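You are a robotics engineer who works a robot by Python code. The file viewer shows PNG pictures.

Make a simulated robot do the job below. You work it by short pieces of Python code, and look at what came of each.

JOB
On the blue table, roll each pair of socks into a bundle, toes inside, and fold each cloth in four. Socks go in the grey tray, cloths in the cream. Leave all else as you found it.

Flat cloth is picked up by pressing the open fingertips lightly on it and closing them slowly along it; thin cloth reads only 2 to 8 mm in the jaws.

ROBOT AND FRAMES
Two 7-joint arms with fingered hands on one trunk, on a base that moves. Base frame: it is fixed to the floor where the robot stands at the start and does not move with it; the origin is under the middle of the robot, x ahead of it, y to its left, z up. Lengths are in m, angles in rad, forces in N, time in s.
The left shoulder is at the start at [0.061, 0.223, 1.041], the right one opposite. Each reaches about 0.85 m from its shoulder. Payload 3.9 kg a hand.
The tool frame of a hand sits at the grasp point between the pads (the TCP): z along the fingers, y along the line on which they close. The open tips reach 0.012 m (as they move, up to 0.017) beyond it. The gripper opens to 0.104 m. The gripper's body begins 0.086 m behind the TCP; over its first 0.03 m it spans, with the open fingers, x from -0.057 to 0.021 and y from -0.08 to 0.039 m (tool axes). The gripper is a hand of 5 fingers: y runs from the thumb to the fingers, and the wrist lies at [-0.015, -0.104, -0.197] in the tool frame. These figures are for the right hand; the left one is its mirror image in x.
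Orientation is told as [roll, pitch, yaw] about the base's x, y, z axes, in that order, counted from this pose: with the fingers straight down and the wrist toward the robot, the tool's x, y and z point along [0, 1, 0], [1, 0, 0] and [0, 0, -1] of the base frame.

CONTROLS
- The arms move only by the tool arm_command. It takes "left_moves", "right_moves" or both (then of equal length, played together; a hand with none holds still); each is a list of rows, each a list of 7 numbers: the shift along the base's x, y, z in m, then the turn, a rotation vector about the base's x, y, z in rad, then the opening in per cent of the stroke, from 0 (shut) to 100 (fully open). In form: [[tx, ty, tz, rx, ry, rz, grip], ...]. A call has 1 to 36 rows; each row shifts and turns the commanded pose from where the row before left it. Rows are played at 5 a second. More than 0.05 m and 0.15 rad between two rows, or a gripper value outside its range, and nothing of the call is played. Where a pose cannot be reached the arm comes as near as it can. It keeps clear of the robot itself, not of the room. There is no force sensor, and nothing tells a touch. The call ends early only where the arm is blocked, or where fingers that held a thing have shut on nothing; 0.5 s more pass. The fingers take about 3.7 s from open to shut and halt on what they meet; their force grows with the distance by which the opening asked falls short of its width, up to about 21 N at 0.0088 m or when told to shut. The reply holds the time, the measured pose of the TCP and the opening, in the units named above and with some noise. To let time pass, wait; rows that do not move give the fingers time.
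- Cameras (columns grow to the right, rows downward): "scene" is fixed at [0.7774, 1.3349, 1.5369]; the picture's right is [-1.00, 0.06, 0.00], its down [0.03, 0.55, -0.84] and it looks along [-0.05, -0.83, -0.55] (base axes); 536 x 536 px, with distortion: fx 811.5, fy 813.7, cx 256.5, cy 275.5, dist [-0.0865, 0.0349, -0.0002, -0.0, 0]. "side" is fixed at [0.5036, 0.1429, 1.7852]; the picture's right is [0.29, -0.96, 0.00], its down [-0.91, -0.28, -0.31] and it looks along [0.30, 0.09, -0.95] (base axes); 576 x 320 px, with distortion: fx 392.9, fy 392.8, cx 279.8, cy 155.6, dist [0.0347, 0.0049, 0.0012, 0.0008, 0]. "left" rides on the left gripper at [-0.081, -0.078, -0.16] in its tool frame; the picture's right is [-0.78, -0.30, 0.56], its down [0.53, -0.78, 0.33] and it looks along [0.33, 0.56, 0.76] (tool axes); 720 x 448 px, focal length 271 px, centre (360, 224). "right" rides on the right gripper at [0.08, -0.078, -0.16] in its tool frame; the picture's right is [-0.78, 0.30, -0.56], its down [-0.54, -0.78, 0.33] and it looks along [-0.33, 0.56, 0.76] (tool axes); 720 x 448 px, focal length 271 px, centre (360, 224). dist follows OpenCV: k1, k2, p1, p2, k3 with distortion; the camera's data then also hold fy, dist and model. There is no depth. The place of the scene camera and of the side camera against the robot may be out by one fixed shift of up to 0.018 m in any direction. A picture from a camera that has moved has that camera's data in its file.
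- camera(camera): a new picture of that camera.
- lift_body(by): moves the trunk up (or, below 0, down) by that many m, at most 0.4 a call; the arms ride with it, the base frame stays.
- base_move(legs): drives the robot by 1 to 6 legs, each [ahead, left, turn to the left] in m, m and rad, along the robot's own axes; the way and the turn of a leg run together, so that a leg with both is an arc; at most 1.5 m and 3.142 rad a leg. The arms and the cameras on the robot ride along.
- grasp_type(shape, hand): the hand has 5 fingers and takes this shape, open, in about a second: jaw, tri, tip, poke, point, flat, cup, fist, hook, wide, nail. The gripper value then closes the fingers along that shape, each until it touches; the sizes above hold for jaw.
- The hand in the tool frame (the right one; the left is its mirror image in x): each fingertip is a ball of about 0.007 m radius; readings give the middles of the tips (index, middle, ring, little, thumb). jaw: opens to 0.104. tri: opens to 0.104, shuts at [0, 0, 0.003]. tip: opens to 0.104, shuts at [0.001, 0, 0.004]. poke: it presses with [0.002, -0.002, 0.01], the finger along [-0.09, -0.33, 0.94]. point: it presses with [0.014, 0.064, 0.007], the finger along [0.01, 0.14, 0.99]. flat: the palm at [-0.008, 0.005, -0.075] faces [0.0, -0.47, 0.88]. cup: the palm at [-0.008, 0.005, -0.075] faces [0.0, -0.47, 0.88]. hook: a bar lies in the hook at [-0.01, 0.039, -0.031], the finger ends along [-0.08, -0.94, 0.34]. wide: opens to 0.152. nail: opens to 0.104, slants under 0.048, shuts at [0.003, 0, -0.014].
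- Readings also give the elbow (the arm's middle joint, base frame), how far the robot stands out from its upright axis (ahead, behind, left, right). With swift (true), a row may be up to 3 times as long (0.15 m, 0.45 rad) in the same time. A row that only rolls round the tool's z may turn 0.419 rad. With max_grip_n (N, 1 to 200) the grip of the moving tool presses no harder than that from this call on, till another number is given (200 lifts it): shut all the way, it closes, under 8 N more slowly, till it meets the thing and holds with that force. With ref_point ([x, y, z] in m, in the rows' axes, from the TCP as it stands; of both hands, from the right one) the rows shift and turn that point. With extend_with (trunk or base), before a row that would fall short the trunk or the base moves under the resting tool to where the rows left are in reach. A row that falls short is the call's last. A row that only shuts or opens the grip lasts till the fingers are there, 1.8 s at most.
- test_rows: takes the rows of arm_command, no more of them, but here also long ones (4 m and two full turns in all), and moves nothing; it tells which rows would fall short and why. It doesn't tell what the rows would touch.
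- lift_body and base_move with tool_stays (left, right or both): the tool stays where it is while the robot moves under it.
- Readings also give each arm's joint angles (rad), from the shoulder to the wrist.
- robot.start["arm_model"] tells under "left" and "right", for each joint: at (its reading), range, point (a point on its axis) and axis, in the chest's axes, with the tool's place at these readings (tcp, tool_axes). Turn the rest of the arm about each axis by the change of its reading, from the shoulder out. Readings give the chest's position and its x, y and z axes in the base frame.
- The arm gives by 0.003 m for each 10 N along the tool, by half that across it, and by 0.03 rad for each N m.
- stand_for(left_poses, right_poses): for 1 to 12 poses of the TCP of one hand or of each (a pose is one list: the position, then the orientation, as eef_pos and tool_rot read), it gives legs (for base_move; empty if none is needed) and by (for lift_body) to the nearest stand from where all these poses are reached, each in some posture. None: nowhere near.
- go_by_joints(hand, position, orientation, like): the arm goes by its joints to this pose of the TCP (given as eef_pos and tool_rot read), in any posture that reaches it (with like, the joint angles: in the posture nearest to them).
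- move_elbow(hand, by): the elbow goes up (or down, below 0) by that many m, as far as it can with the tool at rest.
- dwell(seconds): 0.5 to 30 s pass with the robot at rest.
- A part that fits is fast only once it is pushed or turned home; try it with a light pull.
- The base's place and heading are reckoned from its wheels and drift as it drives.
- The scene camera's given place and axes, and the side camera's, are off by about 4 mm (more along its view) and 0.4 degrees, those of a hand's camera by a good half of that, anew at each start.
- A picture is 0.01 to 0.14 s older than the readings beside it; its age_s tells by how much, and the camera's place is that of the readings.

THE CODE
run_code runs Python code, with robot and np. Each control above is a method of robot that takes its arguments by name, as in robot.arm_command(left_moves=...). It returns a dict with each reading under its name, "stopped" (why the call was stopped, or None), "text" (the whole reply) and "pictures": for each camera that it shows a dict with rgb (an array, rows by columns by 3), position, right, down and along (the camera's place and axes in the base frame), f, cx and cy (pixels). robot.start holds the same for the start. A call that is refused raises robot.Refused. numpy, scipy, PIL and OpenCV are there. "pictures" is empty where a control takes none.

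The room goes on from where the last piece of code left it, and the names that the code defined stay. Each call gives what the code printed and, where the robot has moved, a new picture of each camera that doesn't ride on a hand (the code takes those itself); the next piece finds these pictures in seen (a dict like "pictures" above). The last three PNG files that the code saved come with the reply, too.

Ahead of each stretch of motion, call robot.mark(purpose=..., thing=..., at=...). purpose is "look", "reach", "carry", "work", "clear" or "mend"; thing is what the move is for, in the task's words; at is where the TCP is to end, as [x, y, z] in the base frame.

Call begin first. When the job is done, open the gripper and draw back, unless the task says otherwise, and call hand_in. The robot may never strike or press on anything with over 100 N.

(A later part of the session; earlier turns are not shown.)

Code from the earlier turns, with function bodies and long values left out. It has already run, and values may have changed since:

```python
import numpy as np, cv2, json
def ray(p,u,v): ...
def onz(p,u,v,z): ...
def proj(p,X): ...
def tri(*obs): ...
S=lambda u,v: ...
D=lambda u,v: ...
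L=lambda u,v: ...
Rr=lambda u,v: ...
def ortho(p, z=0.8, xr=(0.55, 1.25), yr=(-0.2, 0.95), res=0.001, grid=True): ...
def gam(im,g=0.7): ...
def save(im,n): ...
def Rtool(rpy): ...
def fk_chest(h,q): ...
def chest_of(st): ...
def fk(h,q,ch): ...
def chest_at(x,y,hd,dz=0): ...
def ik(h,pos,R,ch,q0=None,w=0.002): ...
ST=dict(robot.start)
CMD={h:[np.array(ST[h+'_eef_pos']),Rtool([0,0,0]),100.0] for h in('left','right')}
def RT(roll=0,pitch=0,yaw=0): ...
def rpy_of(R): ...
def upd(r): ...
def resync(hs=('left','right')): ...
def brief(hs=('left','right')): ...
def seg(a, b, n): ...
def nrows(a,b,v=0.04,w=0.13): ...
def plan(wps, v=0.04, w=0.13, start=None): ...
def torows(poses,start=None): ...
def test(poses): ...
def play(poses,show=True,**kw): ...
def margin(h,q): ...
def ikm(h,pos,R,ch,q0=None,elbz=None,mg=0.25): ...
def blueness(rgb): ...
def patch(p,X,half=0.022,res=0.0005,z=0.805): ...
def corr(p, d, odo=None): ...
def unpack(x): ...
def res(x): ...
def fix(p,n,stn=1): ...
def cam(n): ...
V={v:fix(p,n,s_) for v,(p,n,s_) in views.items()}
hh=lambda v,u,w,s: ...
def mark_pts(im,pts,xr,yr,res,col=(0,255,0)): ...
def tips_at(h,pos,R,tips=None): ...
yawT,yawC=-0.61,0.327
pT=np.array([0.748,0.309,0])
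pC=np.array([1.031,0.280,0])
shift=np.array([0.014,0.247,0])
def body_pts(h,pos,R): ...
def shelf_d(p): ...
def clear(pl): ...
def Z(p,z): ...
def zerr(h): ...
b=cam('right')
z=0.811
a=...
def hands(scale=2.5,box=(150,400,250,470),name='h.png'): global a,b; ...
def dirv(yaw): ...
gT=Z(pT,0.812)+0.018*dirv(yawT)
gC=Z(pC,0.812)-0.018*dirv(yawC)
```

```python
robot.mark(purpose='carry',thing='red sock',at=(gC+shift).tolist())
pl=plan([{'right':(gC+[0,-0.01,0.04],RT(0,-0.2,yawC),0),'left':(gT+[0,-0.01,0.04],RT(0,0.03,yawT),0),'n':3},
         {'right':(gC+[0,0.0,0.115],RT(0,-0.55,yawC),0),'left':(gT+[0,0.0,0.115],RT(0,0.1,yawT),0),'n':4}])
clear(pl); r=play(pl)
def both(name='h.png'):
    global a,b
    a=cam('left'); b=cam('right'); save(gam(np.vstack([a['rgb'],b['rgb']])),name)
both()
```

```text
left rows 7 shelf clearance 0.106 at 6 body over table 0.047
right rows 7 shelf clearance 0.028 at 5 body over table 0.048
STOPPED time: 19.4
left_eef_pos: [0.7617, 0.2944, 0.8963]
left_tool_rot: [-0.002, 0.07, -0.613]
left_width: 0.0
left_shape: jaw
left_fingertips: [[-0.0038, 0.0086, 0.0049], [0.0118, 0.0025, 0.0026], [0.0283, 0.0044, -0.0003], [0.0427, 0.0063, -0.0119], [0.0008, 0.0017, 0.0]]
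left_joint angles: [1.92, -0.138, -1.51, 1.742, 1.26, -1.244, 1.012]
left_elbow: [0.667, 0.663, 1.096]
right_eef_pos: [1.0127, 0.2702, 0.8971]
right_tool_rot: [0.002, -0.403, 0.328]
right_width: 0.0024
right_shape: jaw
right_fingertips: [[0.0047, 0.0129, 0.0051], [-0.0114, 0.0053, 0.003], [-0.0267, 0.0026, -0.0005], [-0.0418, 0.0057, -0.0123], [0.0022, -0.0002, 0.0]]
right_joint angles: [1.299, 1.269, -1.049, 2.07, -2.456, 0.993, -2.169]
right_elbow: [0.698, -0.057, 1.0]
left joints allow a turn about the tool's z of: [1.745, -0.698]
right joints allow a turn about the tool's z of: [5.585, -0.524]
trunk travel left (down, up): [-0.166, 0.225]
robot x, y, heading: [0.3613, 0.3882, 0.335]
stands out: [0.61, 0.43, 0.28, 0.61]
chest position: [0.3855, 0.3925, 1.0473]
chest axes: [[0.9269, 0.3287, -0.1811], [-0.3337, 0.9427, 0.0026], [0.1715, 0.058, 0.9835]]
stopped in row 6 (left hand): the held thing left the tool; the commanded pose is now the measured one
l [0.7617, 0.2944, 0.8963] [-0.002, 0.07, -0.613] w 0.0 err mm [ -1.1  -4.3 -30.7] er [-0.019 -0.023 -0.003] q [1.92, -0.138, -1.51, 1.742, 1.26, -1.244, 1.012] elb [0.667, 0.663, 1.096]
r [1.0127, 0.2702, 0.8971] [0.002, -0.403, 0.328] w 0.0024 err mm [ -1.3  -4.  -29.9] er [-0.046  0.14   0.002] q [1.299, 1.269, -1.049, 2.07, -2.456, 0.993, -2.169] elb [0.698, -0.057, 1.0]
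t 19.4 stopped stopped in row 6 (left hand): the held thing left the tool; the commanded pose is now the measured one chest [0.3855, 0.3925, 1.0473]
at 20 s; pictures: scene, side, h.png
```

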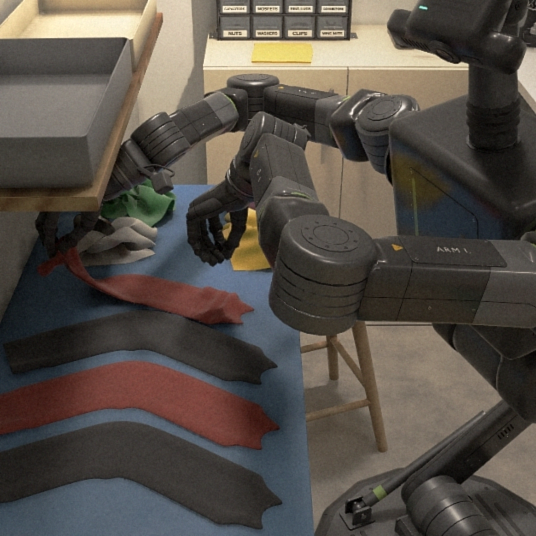

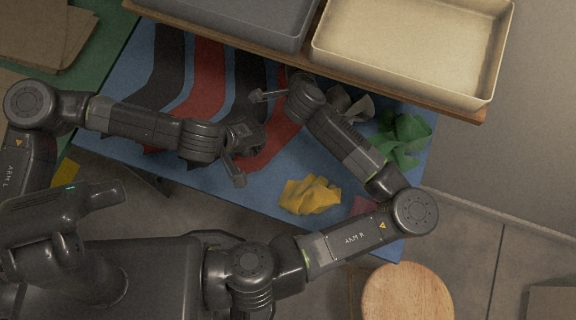

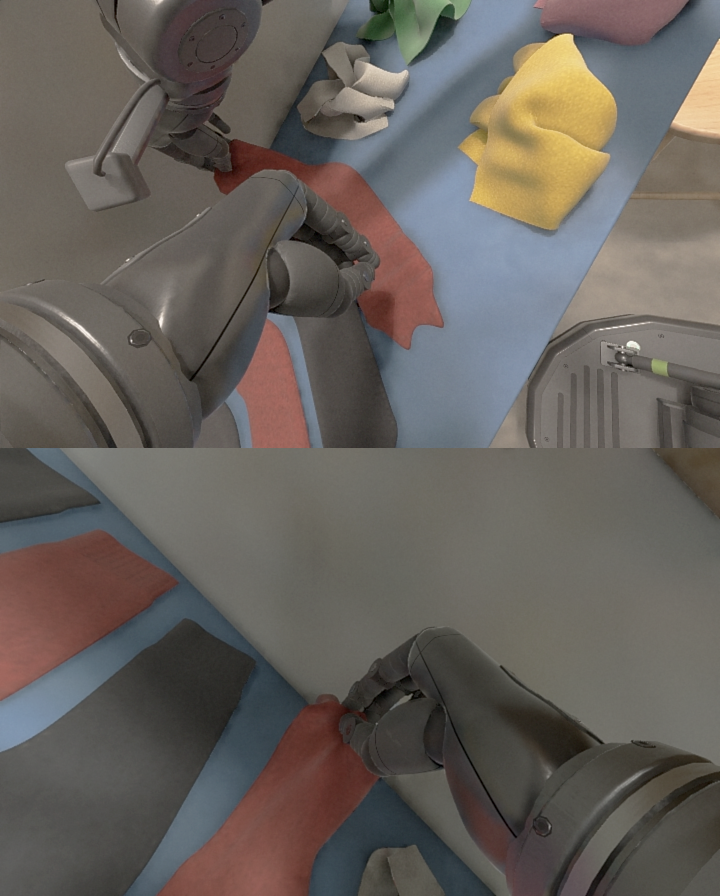

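```python
resync()
sc=cam('scene'); sd=cam('side')
def crop(p,box,s,g=0.6):
    c0,r0,c1,r1=box; return gam(cv2.resize(p['rgb'][r0:r1,c0:c1],None,fx=s,fy=s,interpolation=cv2.INTER_CUBIC),g)
def hcat(ims):
    H=max(i.shape[0] for i in ims); return np.hstack([np.pad(i,((0,H-i.shape[0]),(0,0),(0,0))) for i in ims])
def vcat(ims):
    W=max(i.shape[1] for i in ims); return np.vstack([np.pad(i,((0,0),(0,W-i.shape[1]),(0,0))) for i in ims])
xr=(0.66,1.0);yr=(0.15,0.45)
save(vcat([hcat([crop(sc,(20,220,290,350),3.2),crop(b,(280,210,410,340),3.2)]),hcat([gam(ortho(p,0.802,xr,yr,0.0008),0.6) for p in(a,sc,sd)])]),'h.png')
```

```text
at 20 s; pictures: h.png
```

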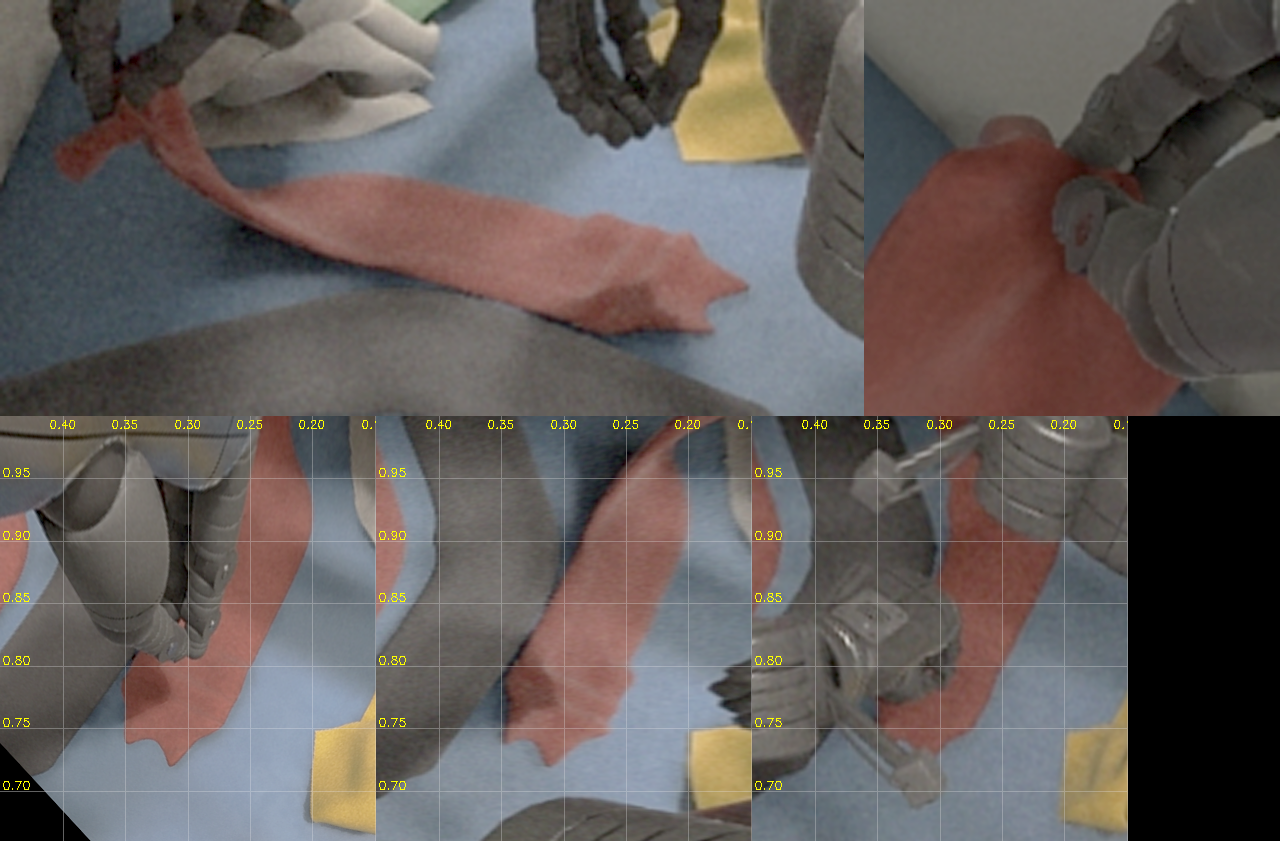

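```python
CMD['left'][2]=0; CMD['right'][2]=0
yT=-0.46; pT2=np.array([0.786,0.303,0])
robot.mark(purpose='mend',thing='red sock',at=Z(pT2,0.812).tolist())
gT2=Z(pT2,0.812)+0.012*dirv(yT)
pl=plan([{'left':(Z(pT2,0.83),RT(0,-0.02,yT),50),'n':9},{'left':(Z(pT2,0.812),None,50),'n':3},{'left':(None,None,50),'n':1}])
r=play(pl)
pl=plan([{'left':(gT2,None,0),'n':10},{'left':(None,None,0),'n':2}])
r=play(pl,max_grip_n=10); print(ST['left_fingertips'],ST['right_fingertips'],ST['right_width'])
a=cam('left'); sc=cam('scene')
save(hcat([crop(a,(270,170,470,370),3),crop(sc,(120,200,290,370),3.5)]),'h.png')
```

```text
l [0.7865, 0.3033, 0.8135] [0.002, -0.018, -0.464] w 0.0516 err mm [0.5 0.3 1.5] er [ 0.003  0.001 -0.004] q [1.679, -0.124, -1.606, 1.77, 0.883, -1.274, 1.189] elb [0.67, 0.668, 1.015]
t 22.8 stopped None chest [0.3861, 0.3929, 1.0463]
l [0.7967, 0.2987, 0.8126] [0.002, -0.018, -0.464] w 0.0119 err mm [-0.1  1.   0.6] er [ 0.003  0.001 -0.004] q [1.677, -0.141, -1.606, 1.723, 0.888, -1.257, 1.164] elb [0.6709, 0.663, 1.015]
t 25.6 stopped None chest [0.3863, 0.393, 1.0462]
[[-0.0058, 0.01, 0.0025], [0.0106, 0.0111, 0.0026], [0.0273, 0.0091, 0.0], [0.043, 0.0102, -0.0113], [-0.0009, -0.0058, 0.001]] [[0.0047, 0.0129, 0.0051], [-0.0114, 0.0053, 0.003], [-0.0267, 0.0026, -0.0005], [-0.0418, 0.0057, -0.0123], [0.0022, -0.0002, 0.0]] 0.0024
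at 26 s; pictures: scene, side, h.png
```

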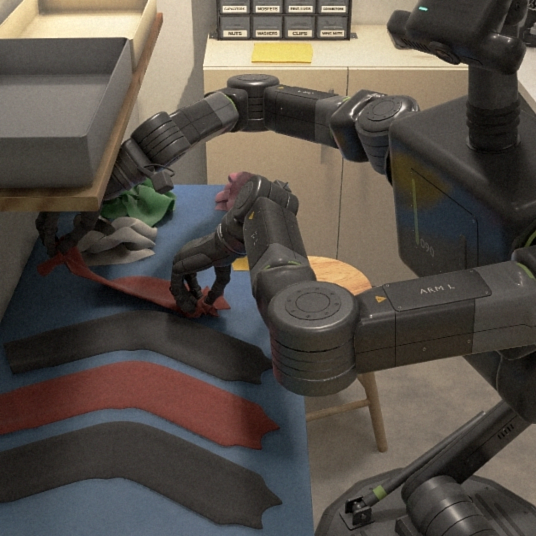

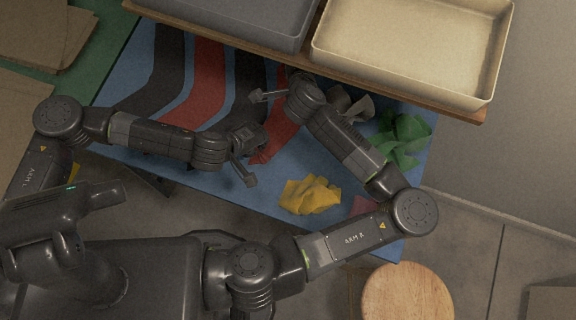

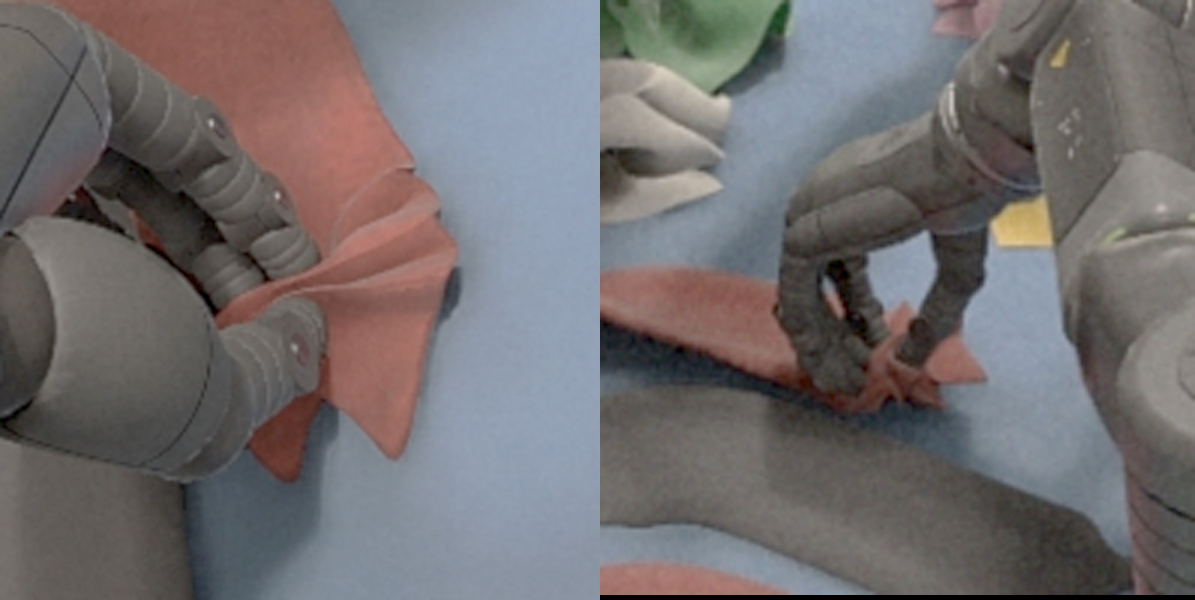

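```python
robot.mark(purpose='carry',thing='red sock',at=[1.028,0.521,0.817])
fT=np.array([0.7834,0.541,0.8165]); fC=np.array([1.028,0.521,0.8165])
pl=plan([{'left':([0.797,0.30,0.87],RT(0,-0.05,-0.5),0),'right':([1.012,0.272,0.915],RT(0,-0.5,yawC),0),'n':3},
         {'left':([0.797,0.32,0.93],RT(0,-0.1,-0.55),0),'right':([1.014,0.295,0.93],RT(0,-0.58,yawC),0),'n':3},
         {'left':([0.795,0.45,0.93],RT(0,-0.1,yawT),0),'right':([1.018,0.43,0.93],RT(0,-0.58,yawC),0),'n':5}])
clear(pl); r=play(pl)
both()
```

```text
left rows 11 shelf clearance 0.096 at 5 body over table 0.053
right rows 11 shelf clearance 0.028 at 0 body over table 0.127
l [0.7958, 0.4512, 0.9295] [0.0, -0.103, -0.606] w 0.0089 err mm [ 0.8  1.2 -0.5] er [-0.002 -0.002  0.004] q [1.874, 0.384, -1.443, 2.014, 1.236, -1.115, 0.794] elb [0.602, 0.819, 1.081]
r [1.0188, 0.4313, 0.9295] [-0.002, -0.578, 0.33] w 0.0024 err mm [ 0.8  1.3 -0.5] er [-0.002  0.001  0.002] q [1.365, 0.785, -1.091, 1.997, -2.84, 1.281, -2.009] elb [0.785, 0.068, 0.957]
t 29.1 stopped None chest [0.3862, 0.3946, 1.0471]
at 29 s; pictures: scene, side, h.png
```

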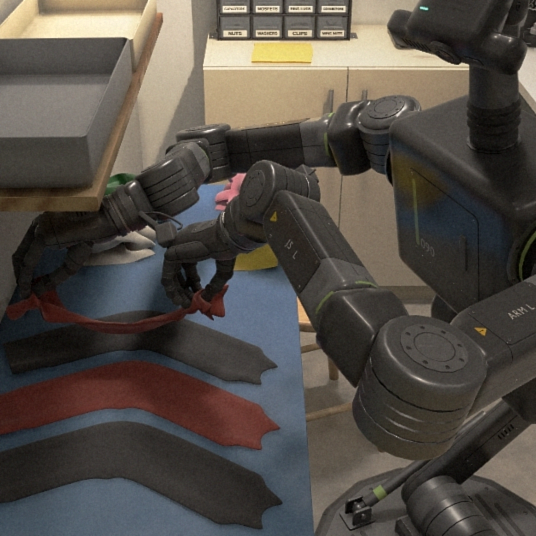

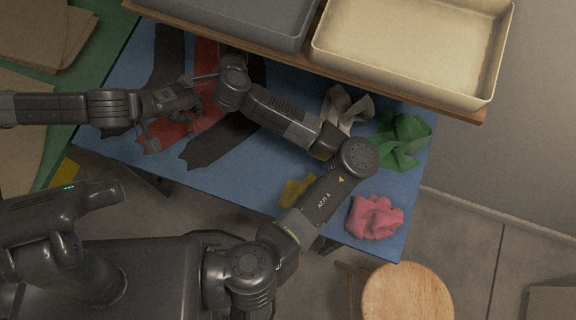

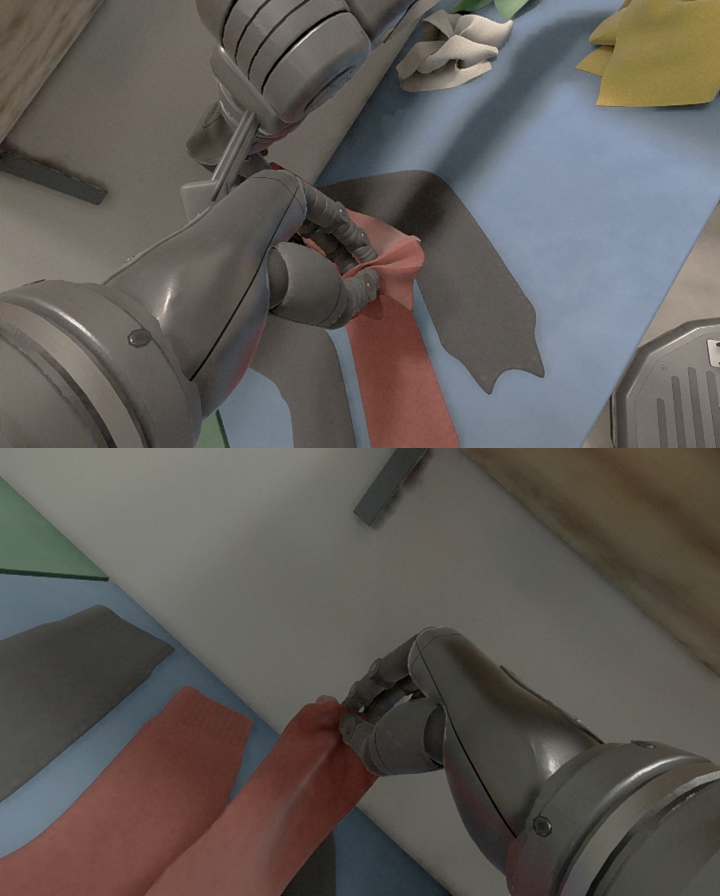

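```python
pl=plan([{'left':(fT+[0.009,-0.05,0.09],RT(0,-0.08,yawT),0),'right':(fC+[-0.009,-0.05,0.09],RT(0,-0.48,yawC),0),'n':2},
         {'left':(fT+[0.005,-0.018,0.052],RT(0,-0.05,yawT),0),'right':(fC+[-0.006,-0.018,0.052],RT(0,-0.28,yawC),0),'n':3},
         {'left':(fT+[0.002,-0.003,0.02],RT(0,-0.03,yawT),0),'right':(fC+[-0.003,-0.003,0.02],RT(0,-0.08,yawC),0),'n':3},
         {'left':(fT+[0,0,0.003],RT(0,-0.02,yawT),0),'right':(fC+[0,0,0.003],RT(0,-0.02,yawC),0),'n':2}])
clear(pl); r=play(pl)
both(); sc=cam('scene')
xr=(0.66,1.14);yr=(0.38,0.68)
save(hcat([gam(ortho(p,0.805,xr,yr,0.0008),0.6) for p in(a,b,sc,V['R2'])]),'o.png')
```

```text
left rows 10 shelf clearance 0.110 at 0 body over table 0.041
right rows 10 shelf clearance 0.033 at 3 body over table 0.041
l [0.7839, 0.5424, 0.8182] [0.002, -0.026, -0.607] w 0.0089 err mm [ 0.5  1.4 -1.3] er [-0.002 -0.006  0.003] q [1.676, 0.634, -1.569, 2.079, 1.126, -0.986, 0.611] elb [0.547, 0.877, 1.018]
r [1.0284, 0.5219, 0.8186] [0.002, -0.021, 0.33] w 0.0019 err mm [ 0.4  0.9 -0.9] er [ 0.002 -0.     0.003] q [1.45, 0.382, -1.157, 1.375, -2.433, 1.37, -2.243] elb [0.812, 0.198, 0.955]
t 32.2 stopped None chest [0.3865, 0.3958, 1.0463]
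at 33 s; pictures: scene, side, h.png, o.png
```

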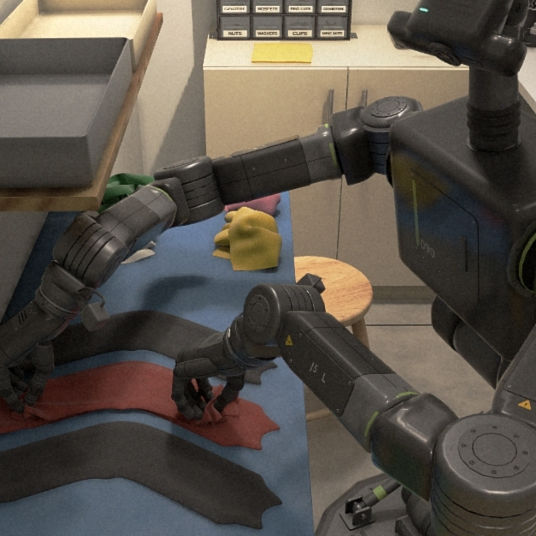

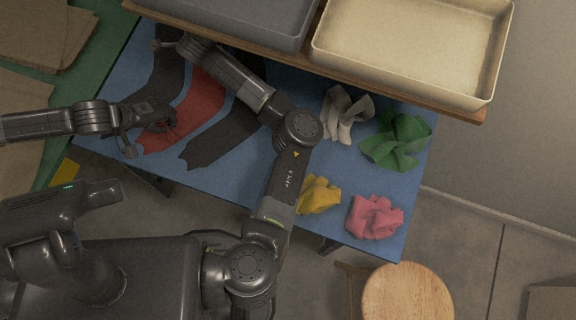

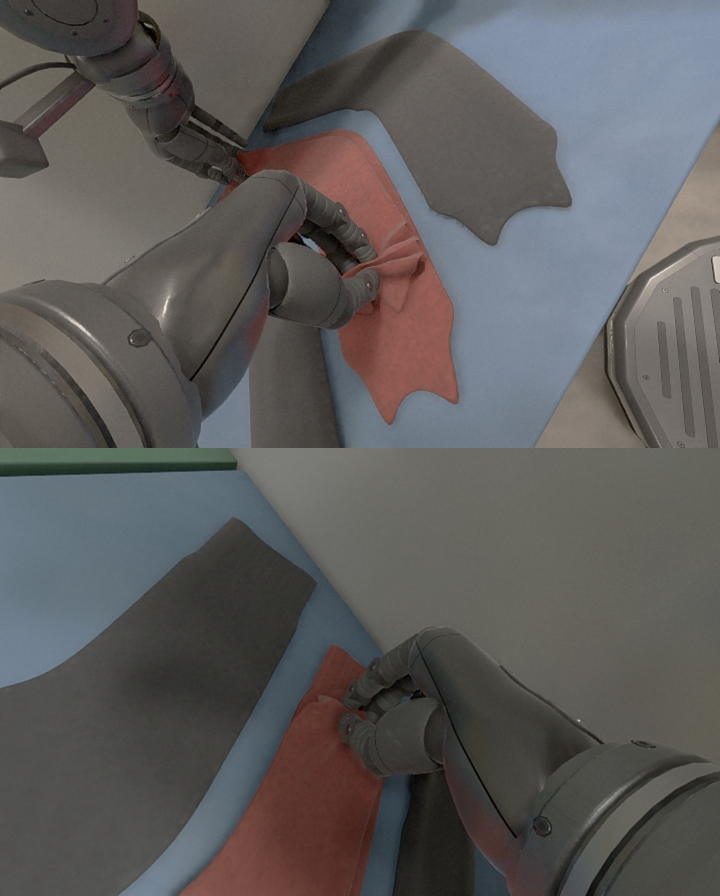

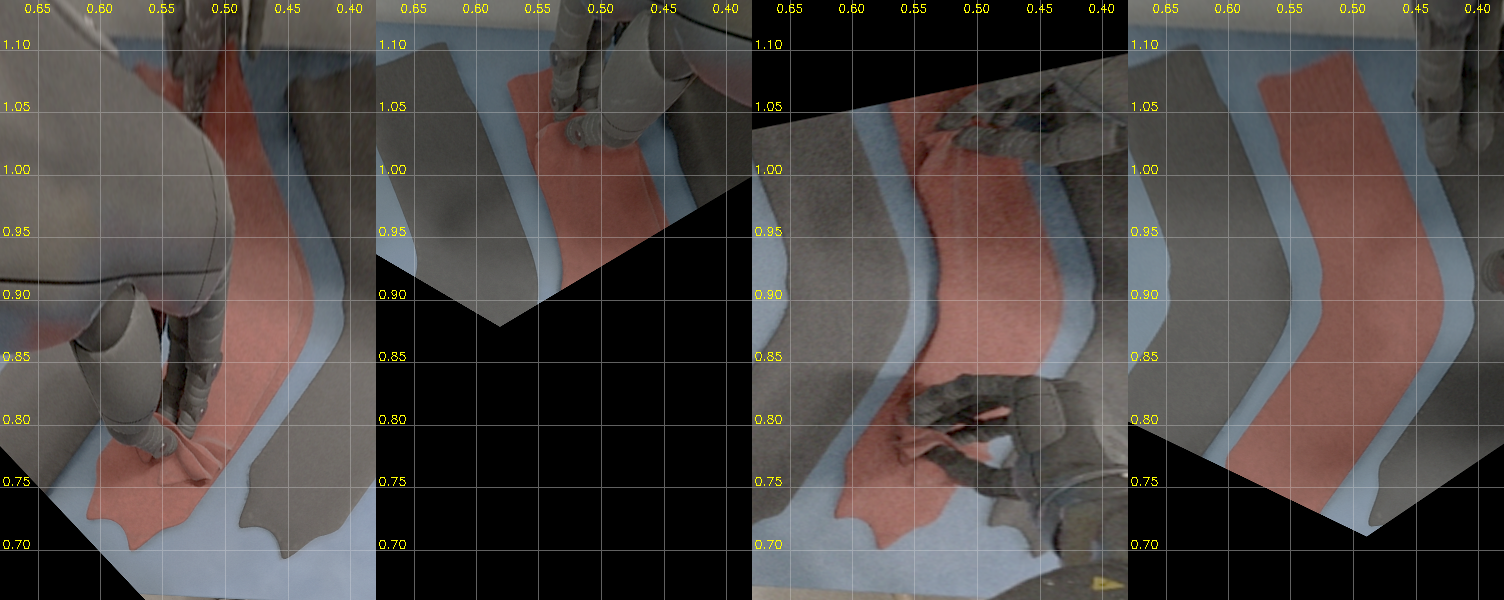

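```python
robot.mark(purpose='clear',thing='red sock',at=Z(fC,0.85).tolist())
oT=Z(fT,0.8158)-0.023*dirv(yawT); oC=Z(fC,0.8158)+0.02*dirv(yawC)
pl=plan([{'left':(Z(fT,0.8158),None,0),'right':(Z(fC,0.8158),None,0),'n':1},
         {'left':(oT,None,52),'right':(oC,None,42),'n':10},{'left':(None,None,52),'n':1}])
r=play(pl)
pl=plan([{'left':(Z(oT,0.85)+[0,-0.01,0],None,50),'right':(Z(oC,0.845)+[-0.005,-0.01,0],None,45),'n':2}])
r=play(pl)
both(); sc=cam('scene')
save(hcat([gam(ortho(p,0.805,xr,yr,0.0008),0.6) for p in(a,b,sc)]),'o.png')
```

```text
l [0.7651, 0.5555, 0.8149] [0.002, -0.028, -0.609] w 0.0446 err mm [ 0.6  1.3 -0.9] er [-0.003 -0.008  0.001] q [1.662, 0.702, -1.569, 2.147, 1.11, -0.983, 0.611] elb [0.528, 0.891, 1.016]
r [1.0472, 0.5276, 0.8164] [0.0, -0.017, 0.328] w 0.047 err mm [0.3 0.2 0.6] er [-0.001  0.003  0.001] q [1.47, 0.342, -1.161, 1.26, -2.419, 1.321, -2.293] elb [0.813, 0.212, 0.959]
t 35.4 stopped None chest [0.3858, 0.3957, 1.0463]
l [0.7656, 0.5452, 0.8492] [0.002, -0.026, -0.607] w 0.0508 err mm [ 1.1  1.  -0.8] er [-0.002 -0.006  0.003] q [1.738, 0.67, -1.539, 2.152, 1.194, -1.03, 0.634] elb [0.537, 0.885, 1.038]
r [1.0426, 0.5184, 0.8438] [0.0, -0.021, 0.33] w 0.047 err mm [ 0.7  1.  -1.2] er [ 0.    -0.001  0.003] q [1.501, 0.377, -1.145, 1.321, -2.389, 1.375, -2.292] elb [0.816, 0.201, 0.972]
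t 36.5 stopped None chest [0.3864, 0.396, 1.0471]
at 37 s; pictures: scene, side, h.png, o.png
```

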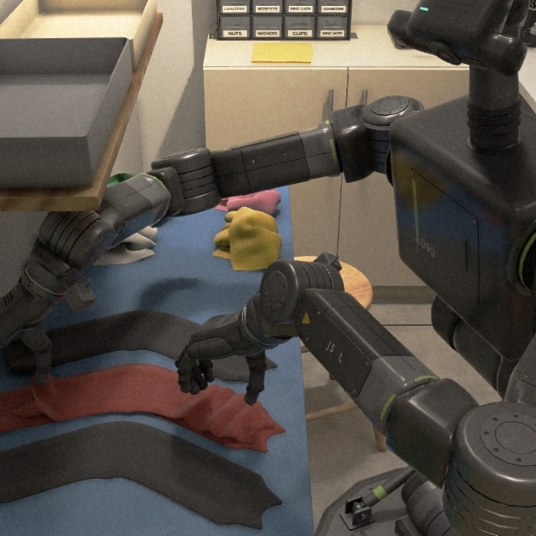

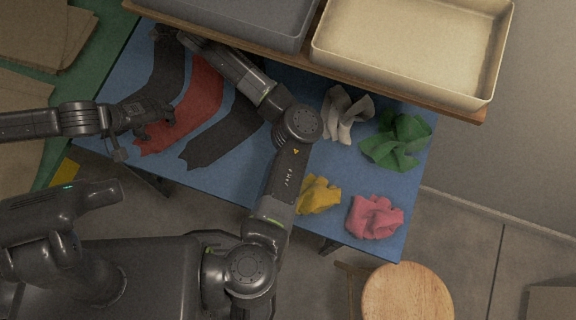

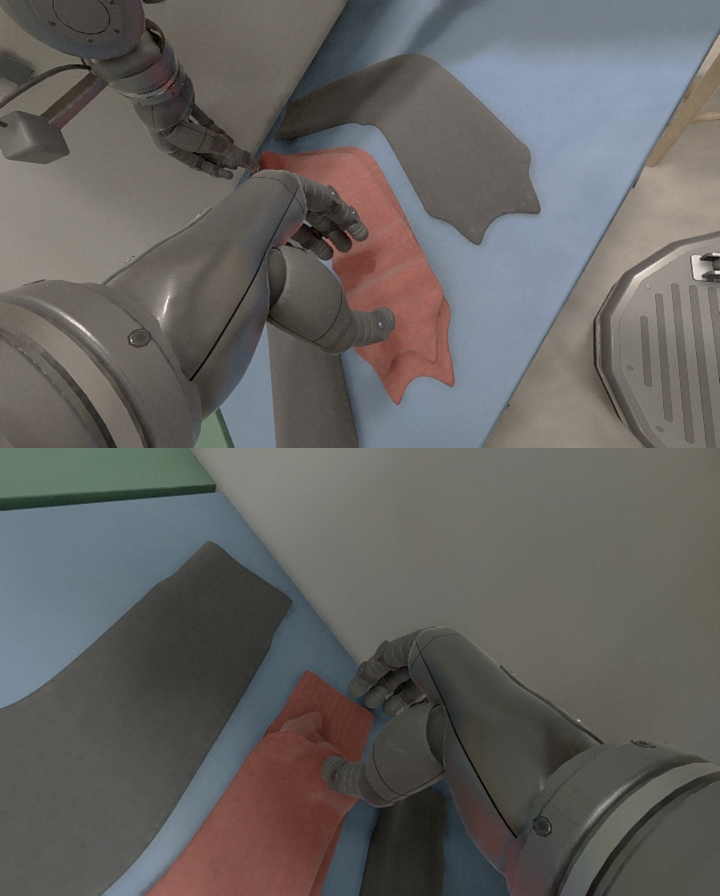

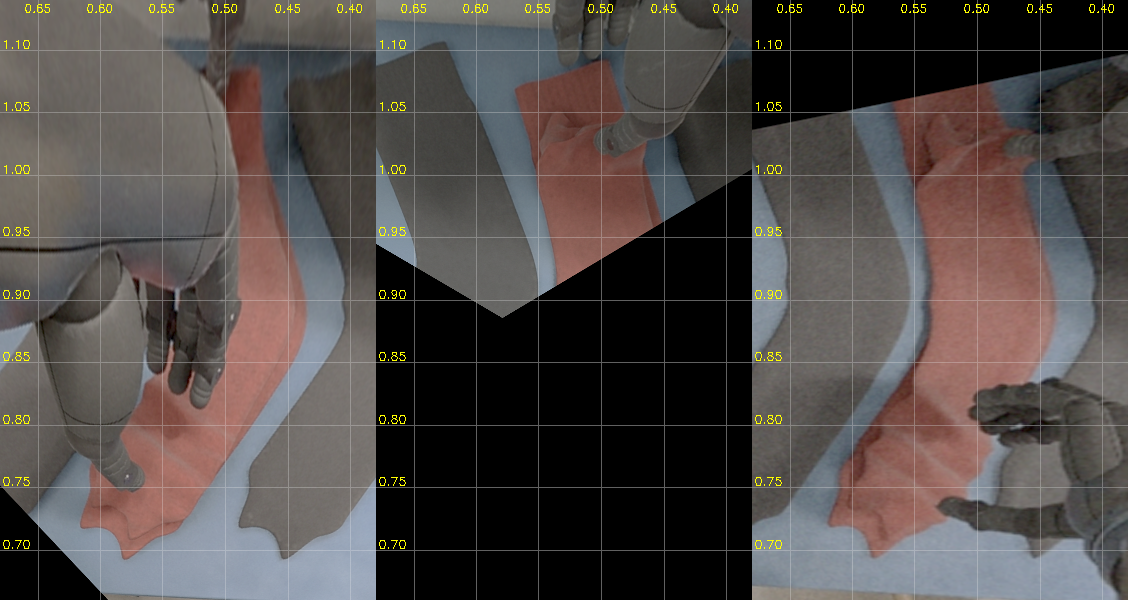

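```python
save(hcat([crop(b,(240,205,400,385),4,0.55),crop(sc,(0,350,120,450),6,0.55)]),'h.png')
```

```text
at 37 s; pictures: h.png
```

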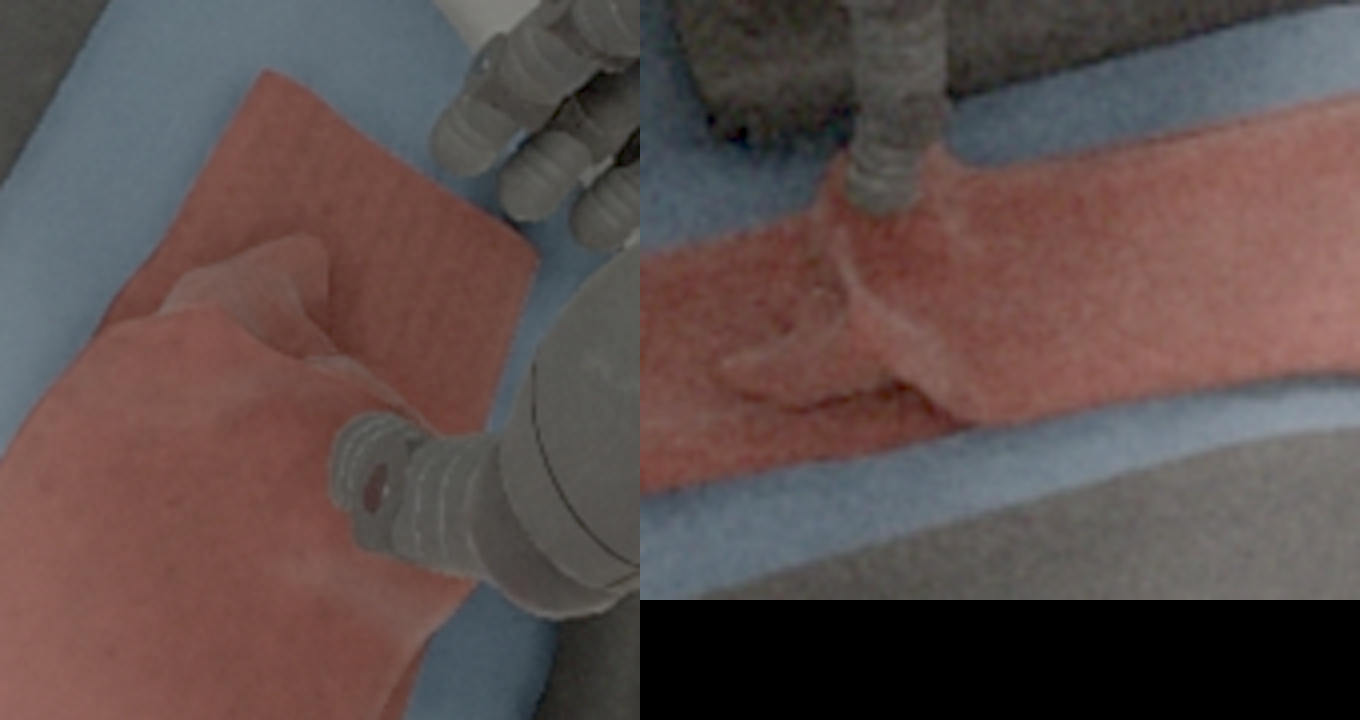

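```python
print(tri((b,317.5,265),(sc,14,410.8)))
for uv in[(317,266),(307,275),(290,277),(320,292),(290,282),(345,308),(280,283)]: print(uv,onz(b,*uv,0.81))
print(ST['right_fingertips'])
```

```text
(array([1.045 , 0.5377, 0.8134]), [0.0004, 0.0004])
(317, 266) [1.0463 0.5368 0.81  ]
(307, 275) [1.0348 0.5376 0.81  ]
(290, 277) [1.0237 0.5457 0.81  ]
(320, 292) [1.0333 0.5209 0.81  ]
(290, 282) [1.0211 0.5431 0.81  ]
(345, 308) [1.0399 0.4965 0.81  ]
(280, 283) [1.0152 0.5477 0.81  ]
[[0.0058, 0.0314, 0.0045], [-0.011, 0.031, 0.0042], [-0.0264, 0.0312, -0.0001], [-0.042, 0.0328, -0.0112], [0.0003, -0.0314, 0.0033]]
at 37 s; pictures: none, as the robot has not moved
```

```python
robot.mark(purpose='mend',thing='cuff of the red sock',at=[1.012,0.52,0.816])
p0=np.array([1.012,0.5205,0.8155]); th=p0-0.029*dirv(yawC); y2=yawC+0.1; p1=th+0.047*dirv(y2)
pl=plan([{'right':(Z(p0,0.835),RT(0,-0.01,yawC),40),'n':2},{'right':(p0,None,40),'n':3},{'right':(None,None,40),'n':1}])
r=play(pl,max_grip_n=10)
b0=cam('right')
pl=plan([{'right':(p1,RT(0,-0.01,y2),75),'n':7},{'right':(None,None,75),'n':1},{'right':(Z(p1,0.845)+[-0.003,-0.015,0],RT(0,-0.02,yawC+0.05),70),'n':2}])
r=play(pl)
b=cam('right'); sc=cam('scene')
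save(hcat([crop(b0,(240,205,400,385),3,0.55),crop(b,(240,205,400,385),3,0.55),crop(sc,(0,350,120,450),4,0.55)]),'h.png')
```

```text
r [1.0127, 0.5211, 0.8154] [-0.004, -0.009, 0.33] w 0.0427 err mm [ 0.7  0.6 -0.1] er [-0.004 -0.     0.003] q [1.435, 0.393, -1.159, 1.429, -2.438, 1.403, -2.211] elb [0.811, 0.194, 0.952]
t 38.1 stopped None chest [0.3857, 0.3956, 1.0473]
r [1.0247, 0.5157, 0.8442] [0.0, -0.017, 0.379] w 0.0732 err mm [ 0.4  0.1 -0.8] er [-0.001  0.003  0.002] q [1.485, 0.412, -1.141, 1.408, -2.372, 1.389, -2.3] elb [0.815, 0.189, 0.968]
t 40.6 stopped None chest [0.3861, 0.3958, 1.0472]
at 41 s; pictures: scene, side, h.png
```

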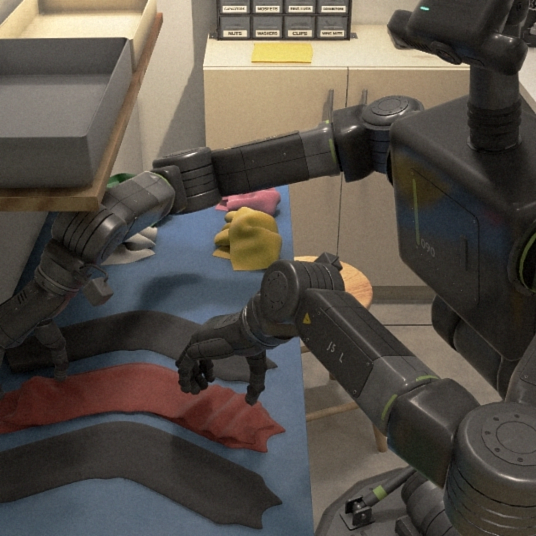

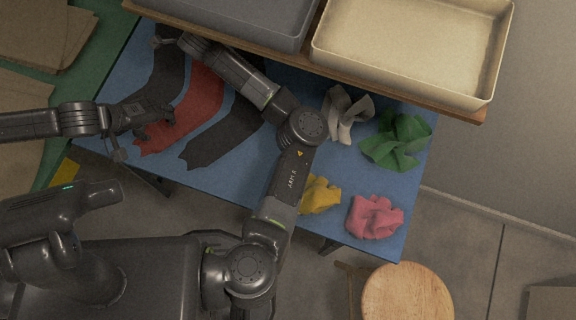

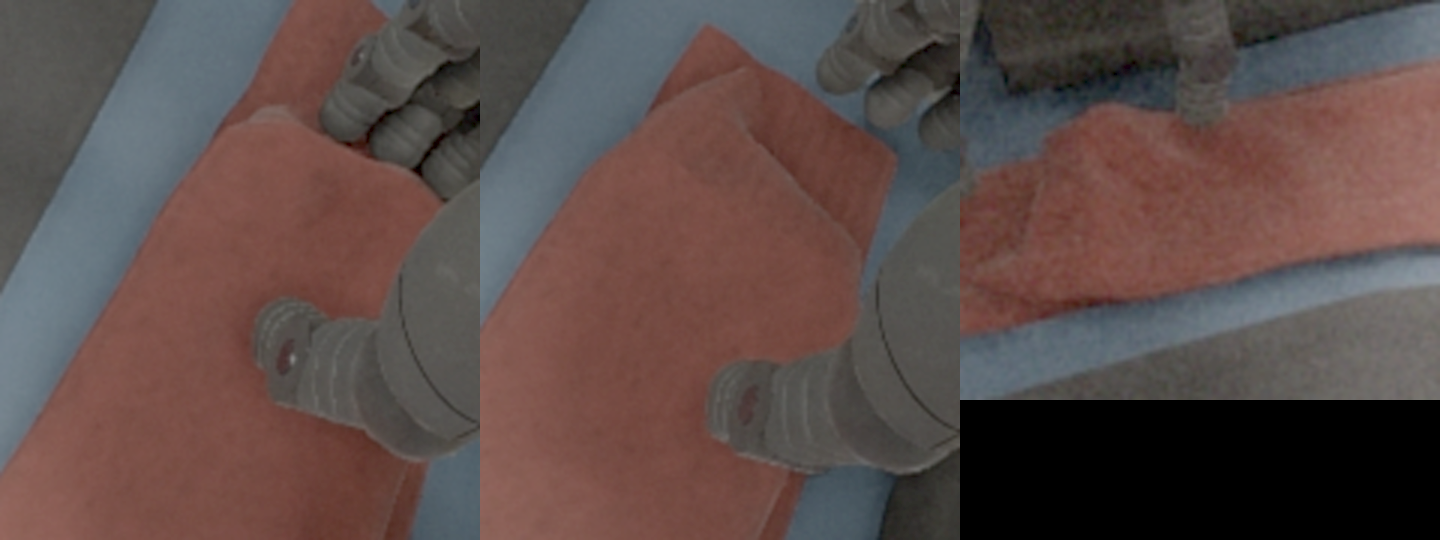

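```python
pT=np.array([0.7715,0.6777,0]); pC=np.array([1.0445,0.648,0])
robot.mark(purpose='reach',thing='black sock',at=Z(pC,0.812).tolist())
pl=plan([{'left':(Z(pT,0.835)+[0,-0.015,0],RT(0,-0.02,yawT),50),'right':(Z(pC,0.835)+[0,-0.015,0],RT(0,-0.02,yawC),50),'n':5},
         {'left':(Z(pT,0.820),None,50),'right':(Z(pC,0.820),None,50),'n':2},
         {'left':(Z(pT,0.812),None,50),'right':(Z(pC,0.812),None,50),'n':2},{'left':(None,None,50),'n':1}])
clear(pl); r=play(pl,max_grip_n=10)
if not r['stopped']:
    a0=cam('left'); b0=cam('right')
    gT=Z(pT,0.812)+0.02*dirv(yawT); gC=Z(pC,0.812)-0.022*dirv(yawC)
    r=play(plan([{'right':(gC,None,0),'left':(gT,None,0),'n':10},{'right':(None,None,0),'n':2}]))
    print(ST['left_fingertips'],ST['right_fingertips'])
    a=cam('left'); b=cam('right')
    save(vcat([hcat([crop(a0,(270,190,490,390),2.5,0.5),crop(b0,(230,190,450,390),2.5,0.5)]),hcat([crop(a,(270,190,490,390),2.5,0.5),crop(b,(230,190,450,390),2.5,0.5)])]),'h.png')
```

```text
left rows 10 shelf clearance 0.172 at 0 body over table 0.034
right rows 10 shelf clearance 0.025 at 0 body over table 0.034
l [0.7718, 0.6794, 0.8141] [0.003, -0.028, -0.609] w 0.051 err mm [0.3 1.7 2.1] er [-0.002 -0.008  0.001] q [1.658, 0.986, -1.56, 2.021, 1.417, -0.864, 0.117] elb [0.444, 0.931, 1.023]
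r [1.0443, 0.6489, 0.8139] [-0.002, -0.017, 0.33] w 0.0524 err mm [-0.2  0.9  1.9] er [-0.003  0.002  0.003] q [1.62, -0.051, -1.354, 0.717, -2.309, 1.145, -2.286] elb [0.788, 0.339, 1.002]
t 42.7 stopped None chest [0.3846, 0.3964, 1.0477]
l [0.7877, 0.6687, 0.8123] [0.002, -0.024, -0.607] w 0.0132 err mm [-0.2  2.5  0.3] er [-0.001 -0.004  0.003] q [1.656, 0.923, -1.557, 1.977, 1.401, -0.869, 0.14] elb [0.463, 0.924, 1.021]
r [1.0238, 0.6415, 0.8126] [-0.002, -0.019, 0.33] w 0.0111 err mm [0.1 0.6 0.6] er [-0.002  0.     0.003] q [1.639, 0.033, -1.452, 0.913, -2.272, 1.185, -2.157] elb [0.8, 0.315, 1.006]
t 45.5 stopped None chest [0.3851, 0.3966, 1.0474]
[[-0.0059, 0.0108, 0.0029], [0.0105, 0.0115, 0.0034], [0.0273, 0.0088, 0.0006], [0.0432, 0.011, -0.0115], [-0.0011, -0.0064, -0.0001]] [[0.006, 0.0114, 0.003], [-0.011, 0.0123, 0.0033], [-0.0275, 0.009, 0.0012], [-0.0433, 0.0109, -0.0116], [0.0014, -0.0045, 0.0012]]
at 46 s; pictures: scene, side, h.png
```

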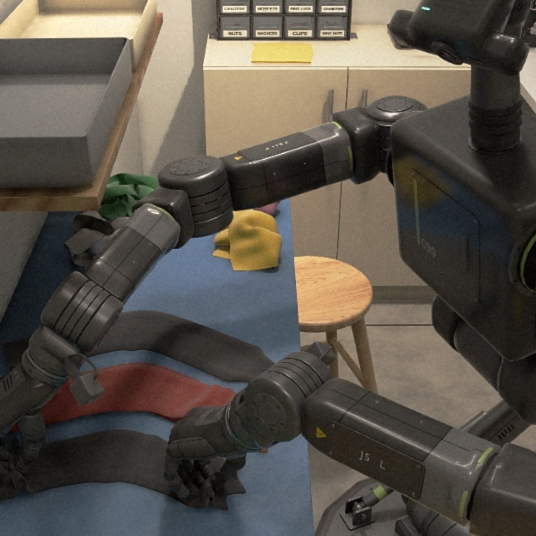

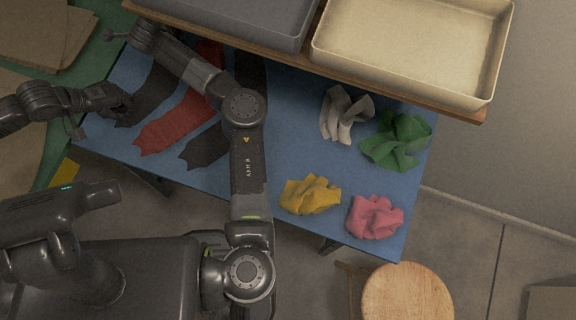

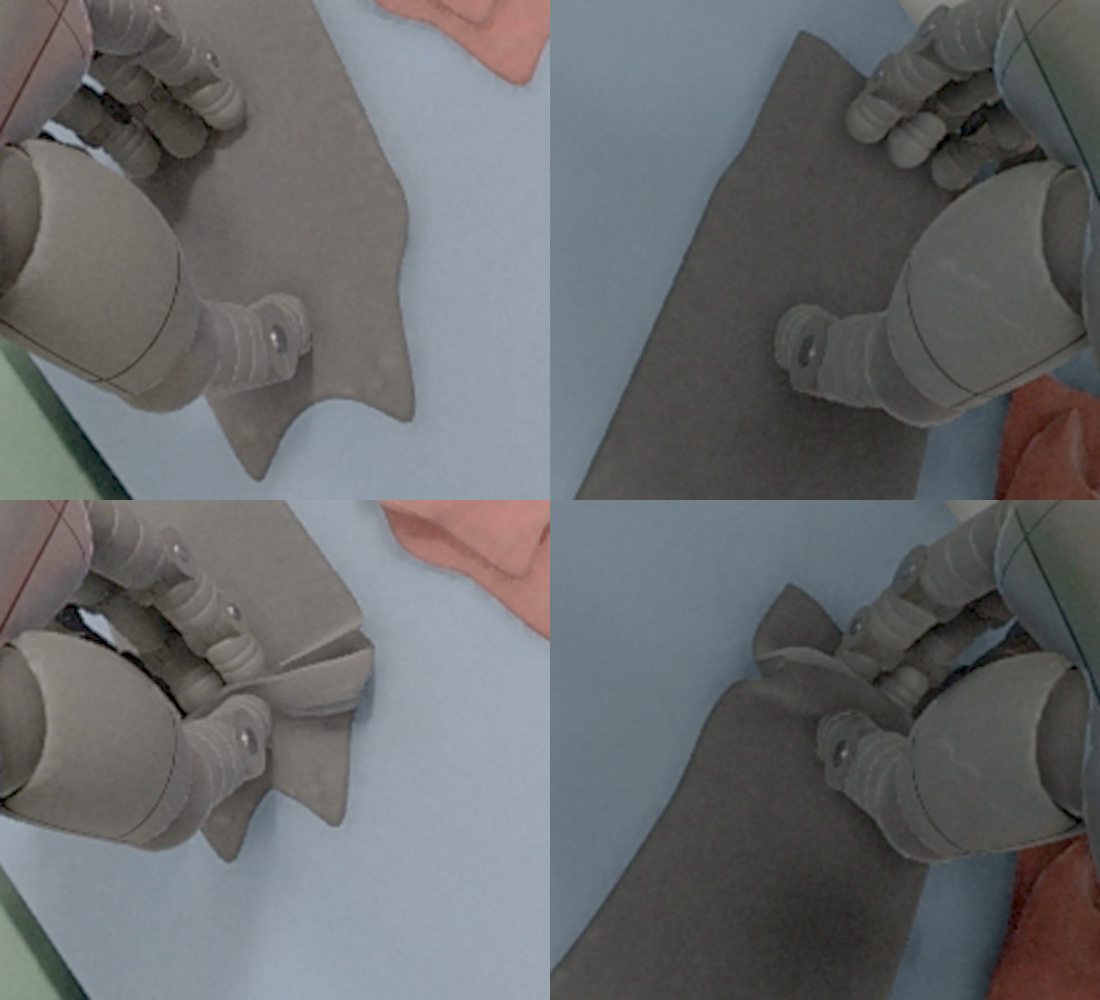

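```python
shift=np.array([0.014,0.247,0])
fT=Z(gT-shift,0.8150)+[0,-0.003,0]; fC=Z(gC-shift,0.8150)+[0,-0.003,0]
robot.mark(purpose='carry',thing='black sock',at=fC.tolist())
pl=plan([{'left':(gT+[0.008,-0.012,0.04],RT(0,-0.05,yawT),0),'right':(gC+[-0.008,-0.012,0.04],RT(0,-0.2,yawC),0),'n':3},
         {'left':(gT+[0.008,-0.05,0.11],RT(0,-0.1,yawT),0),'right':(gC+[-0.012,-0.05,0.11],RT(0,-0.52,yawC),0),'n':4},
         {'left':(fT+[0.008,-0.02,0.11],RT(0,-0.1,yawT),0),'right':(fC+[-0.010,-0.02,0.11],RT(0,-0.52,yawC),0),'n':7},
         {'left':(fT+[0.008,-0.04,0.085],RT(0,-0.08,yawT),0),'right':(fC+[-0.006,-0.04,0.08],RT(0,-0.40,yawC),0),'n':2},
         {'left':(fT+[0.008,-0.018,0.052],RT(0,-0.05,yawT),0),'right':(fC+[0.0,-0.018,0.045],RT(0,-0.18,yawC),0),'n':3},
         {'left':(fT+[0.006,-0.003,0.02],RT(0,-0.03,yawT),0),'right':(fC+[0.003,-0.003,0.016],RT(0,-0.04,yawC),0),'n':3},
         {'left':(fT+[0,0,0.002],RT(0,-0.02,yawT),0),'right':(fC+[0,0,0.002],RT(0,-0.02,yawC),0),'n':2}])
clear(pl); r=play(pl)
both(); sc=cam('scene')
```

```text
left rows 24 shelf clearance 0.112 at 13 body over table 0.039
right rows 24 shelf clearance 0.027 at 17 body over table 0.039
l [0.7743, 0.4174, 0.816] [0.005, -0.023, -0.607] w 0.0092 err mm [ 0.4  1.2 -1. ] er [ 0.002 -0.005  0.003] q [1.745, 0.26, -1.662, 2.026, 0.976, -1.068, 0.983] elb [0.627, 0.787, 1.037]
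r [1.0105, 0.3904, 0.8161] [0.003, -0.023, 0.332] w 0.0078 err mm [ 0.8 -0.5 -0.9] er [ 0.004 -0.002  0.005] q [1.669, 0.829, -1.545, 1.728, -2.196, 1.154, -2.103] elb [0.793, 0.061, 1.022]
t 51.5 stopped None chest [0.3859, 0.3942, 1.0476]
at 52 s; pictures: scene, side, h.png
```

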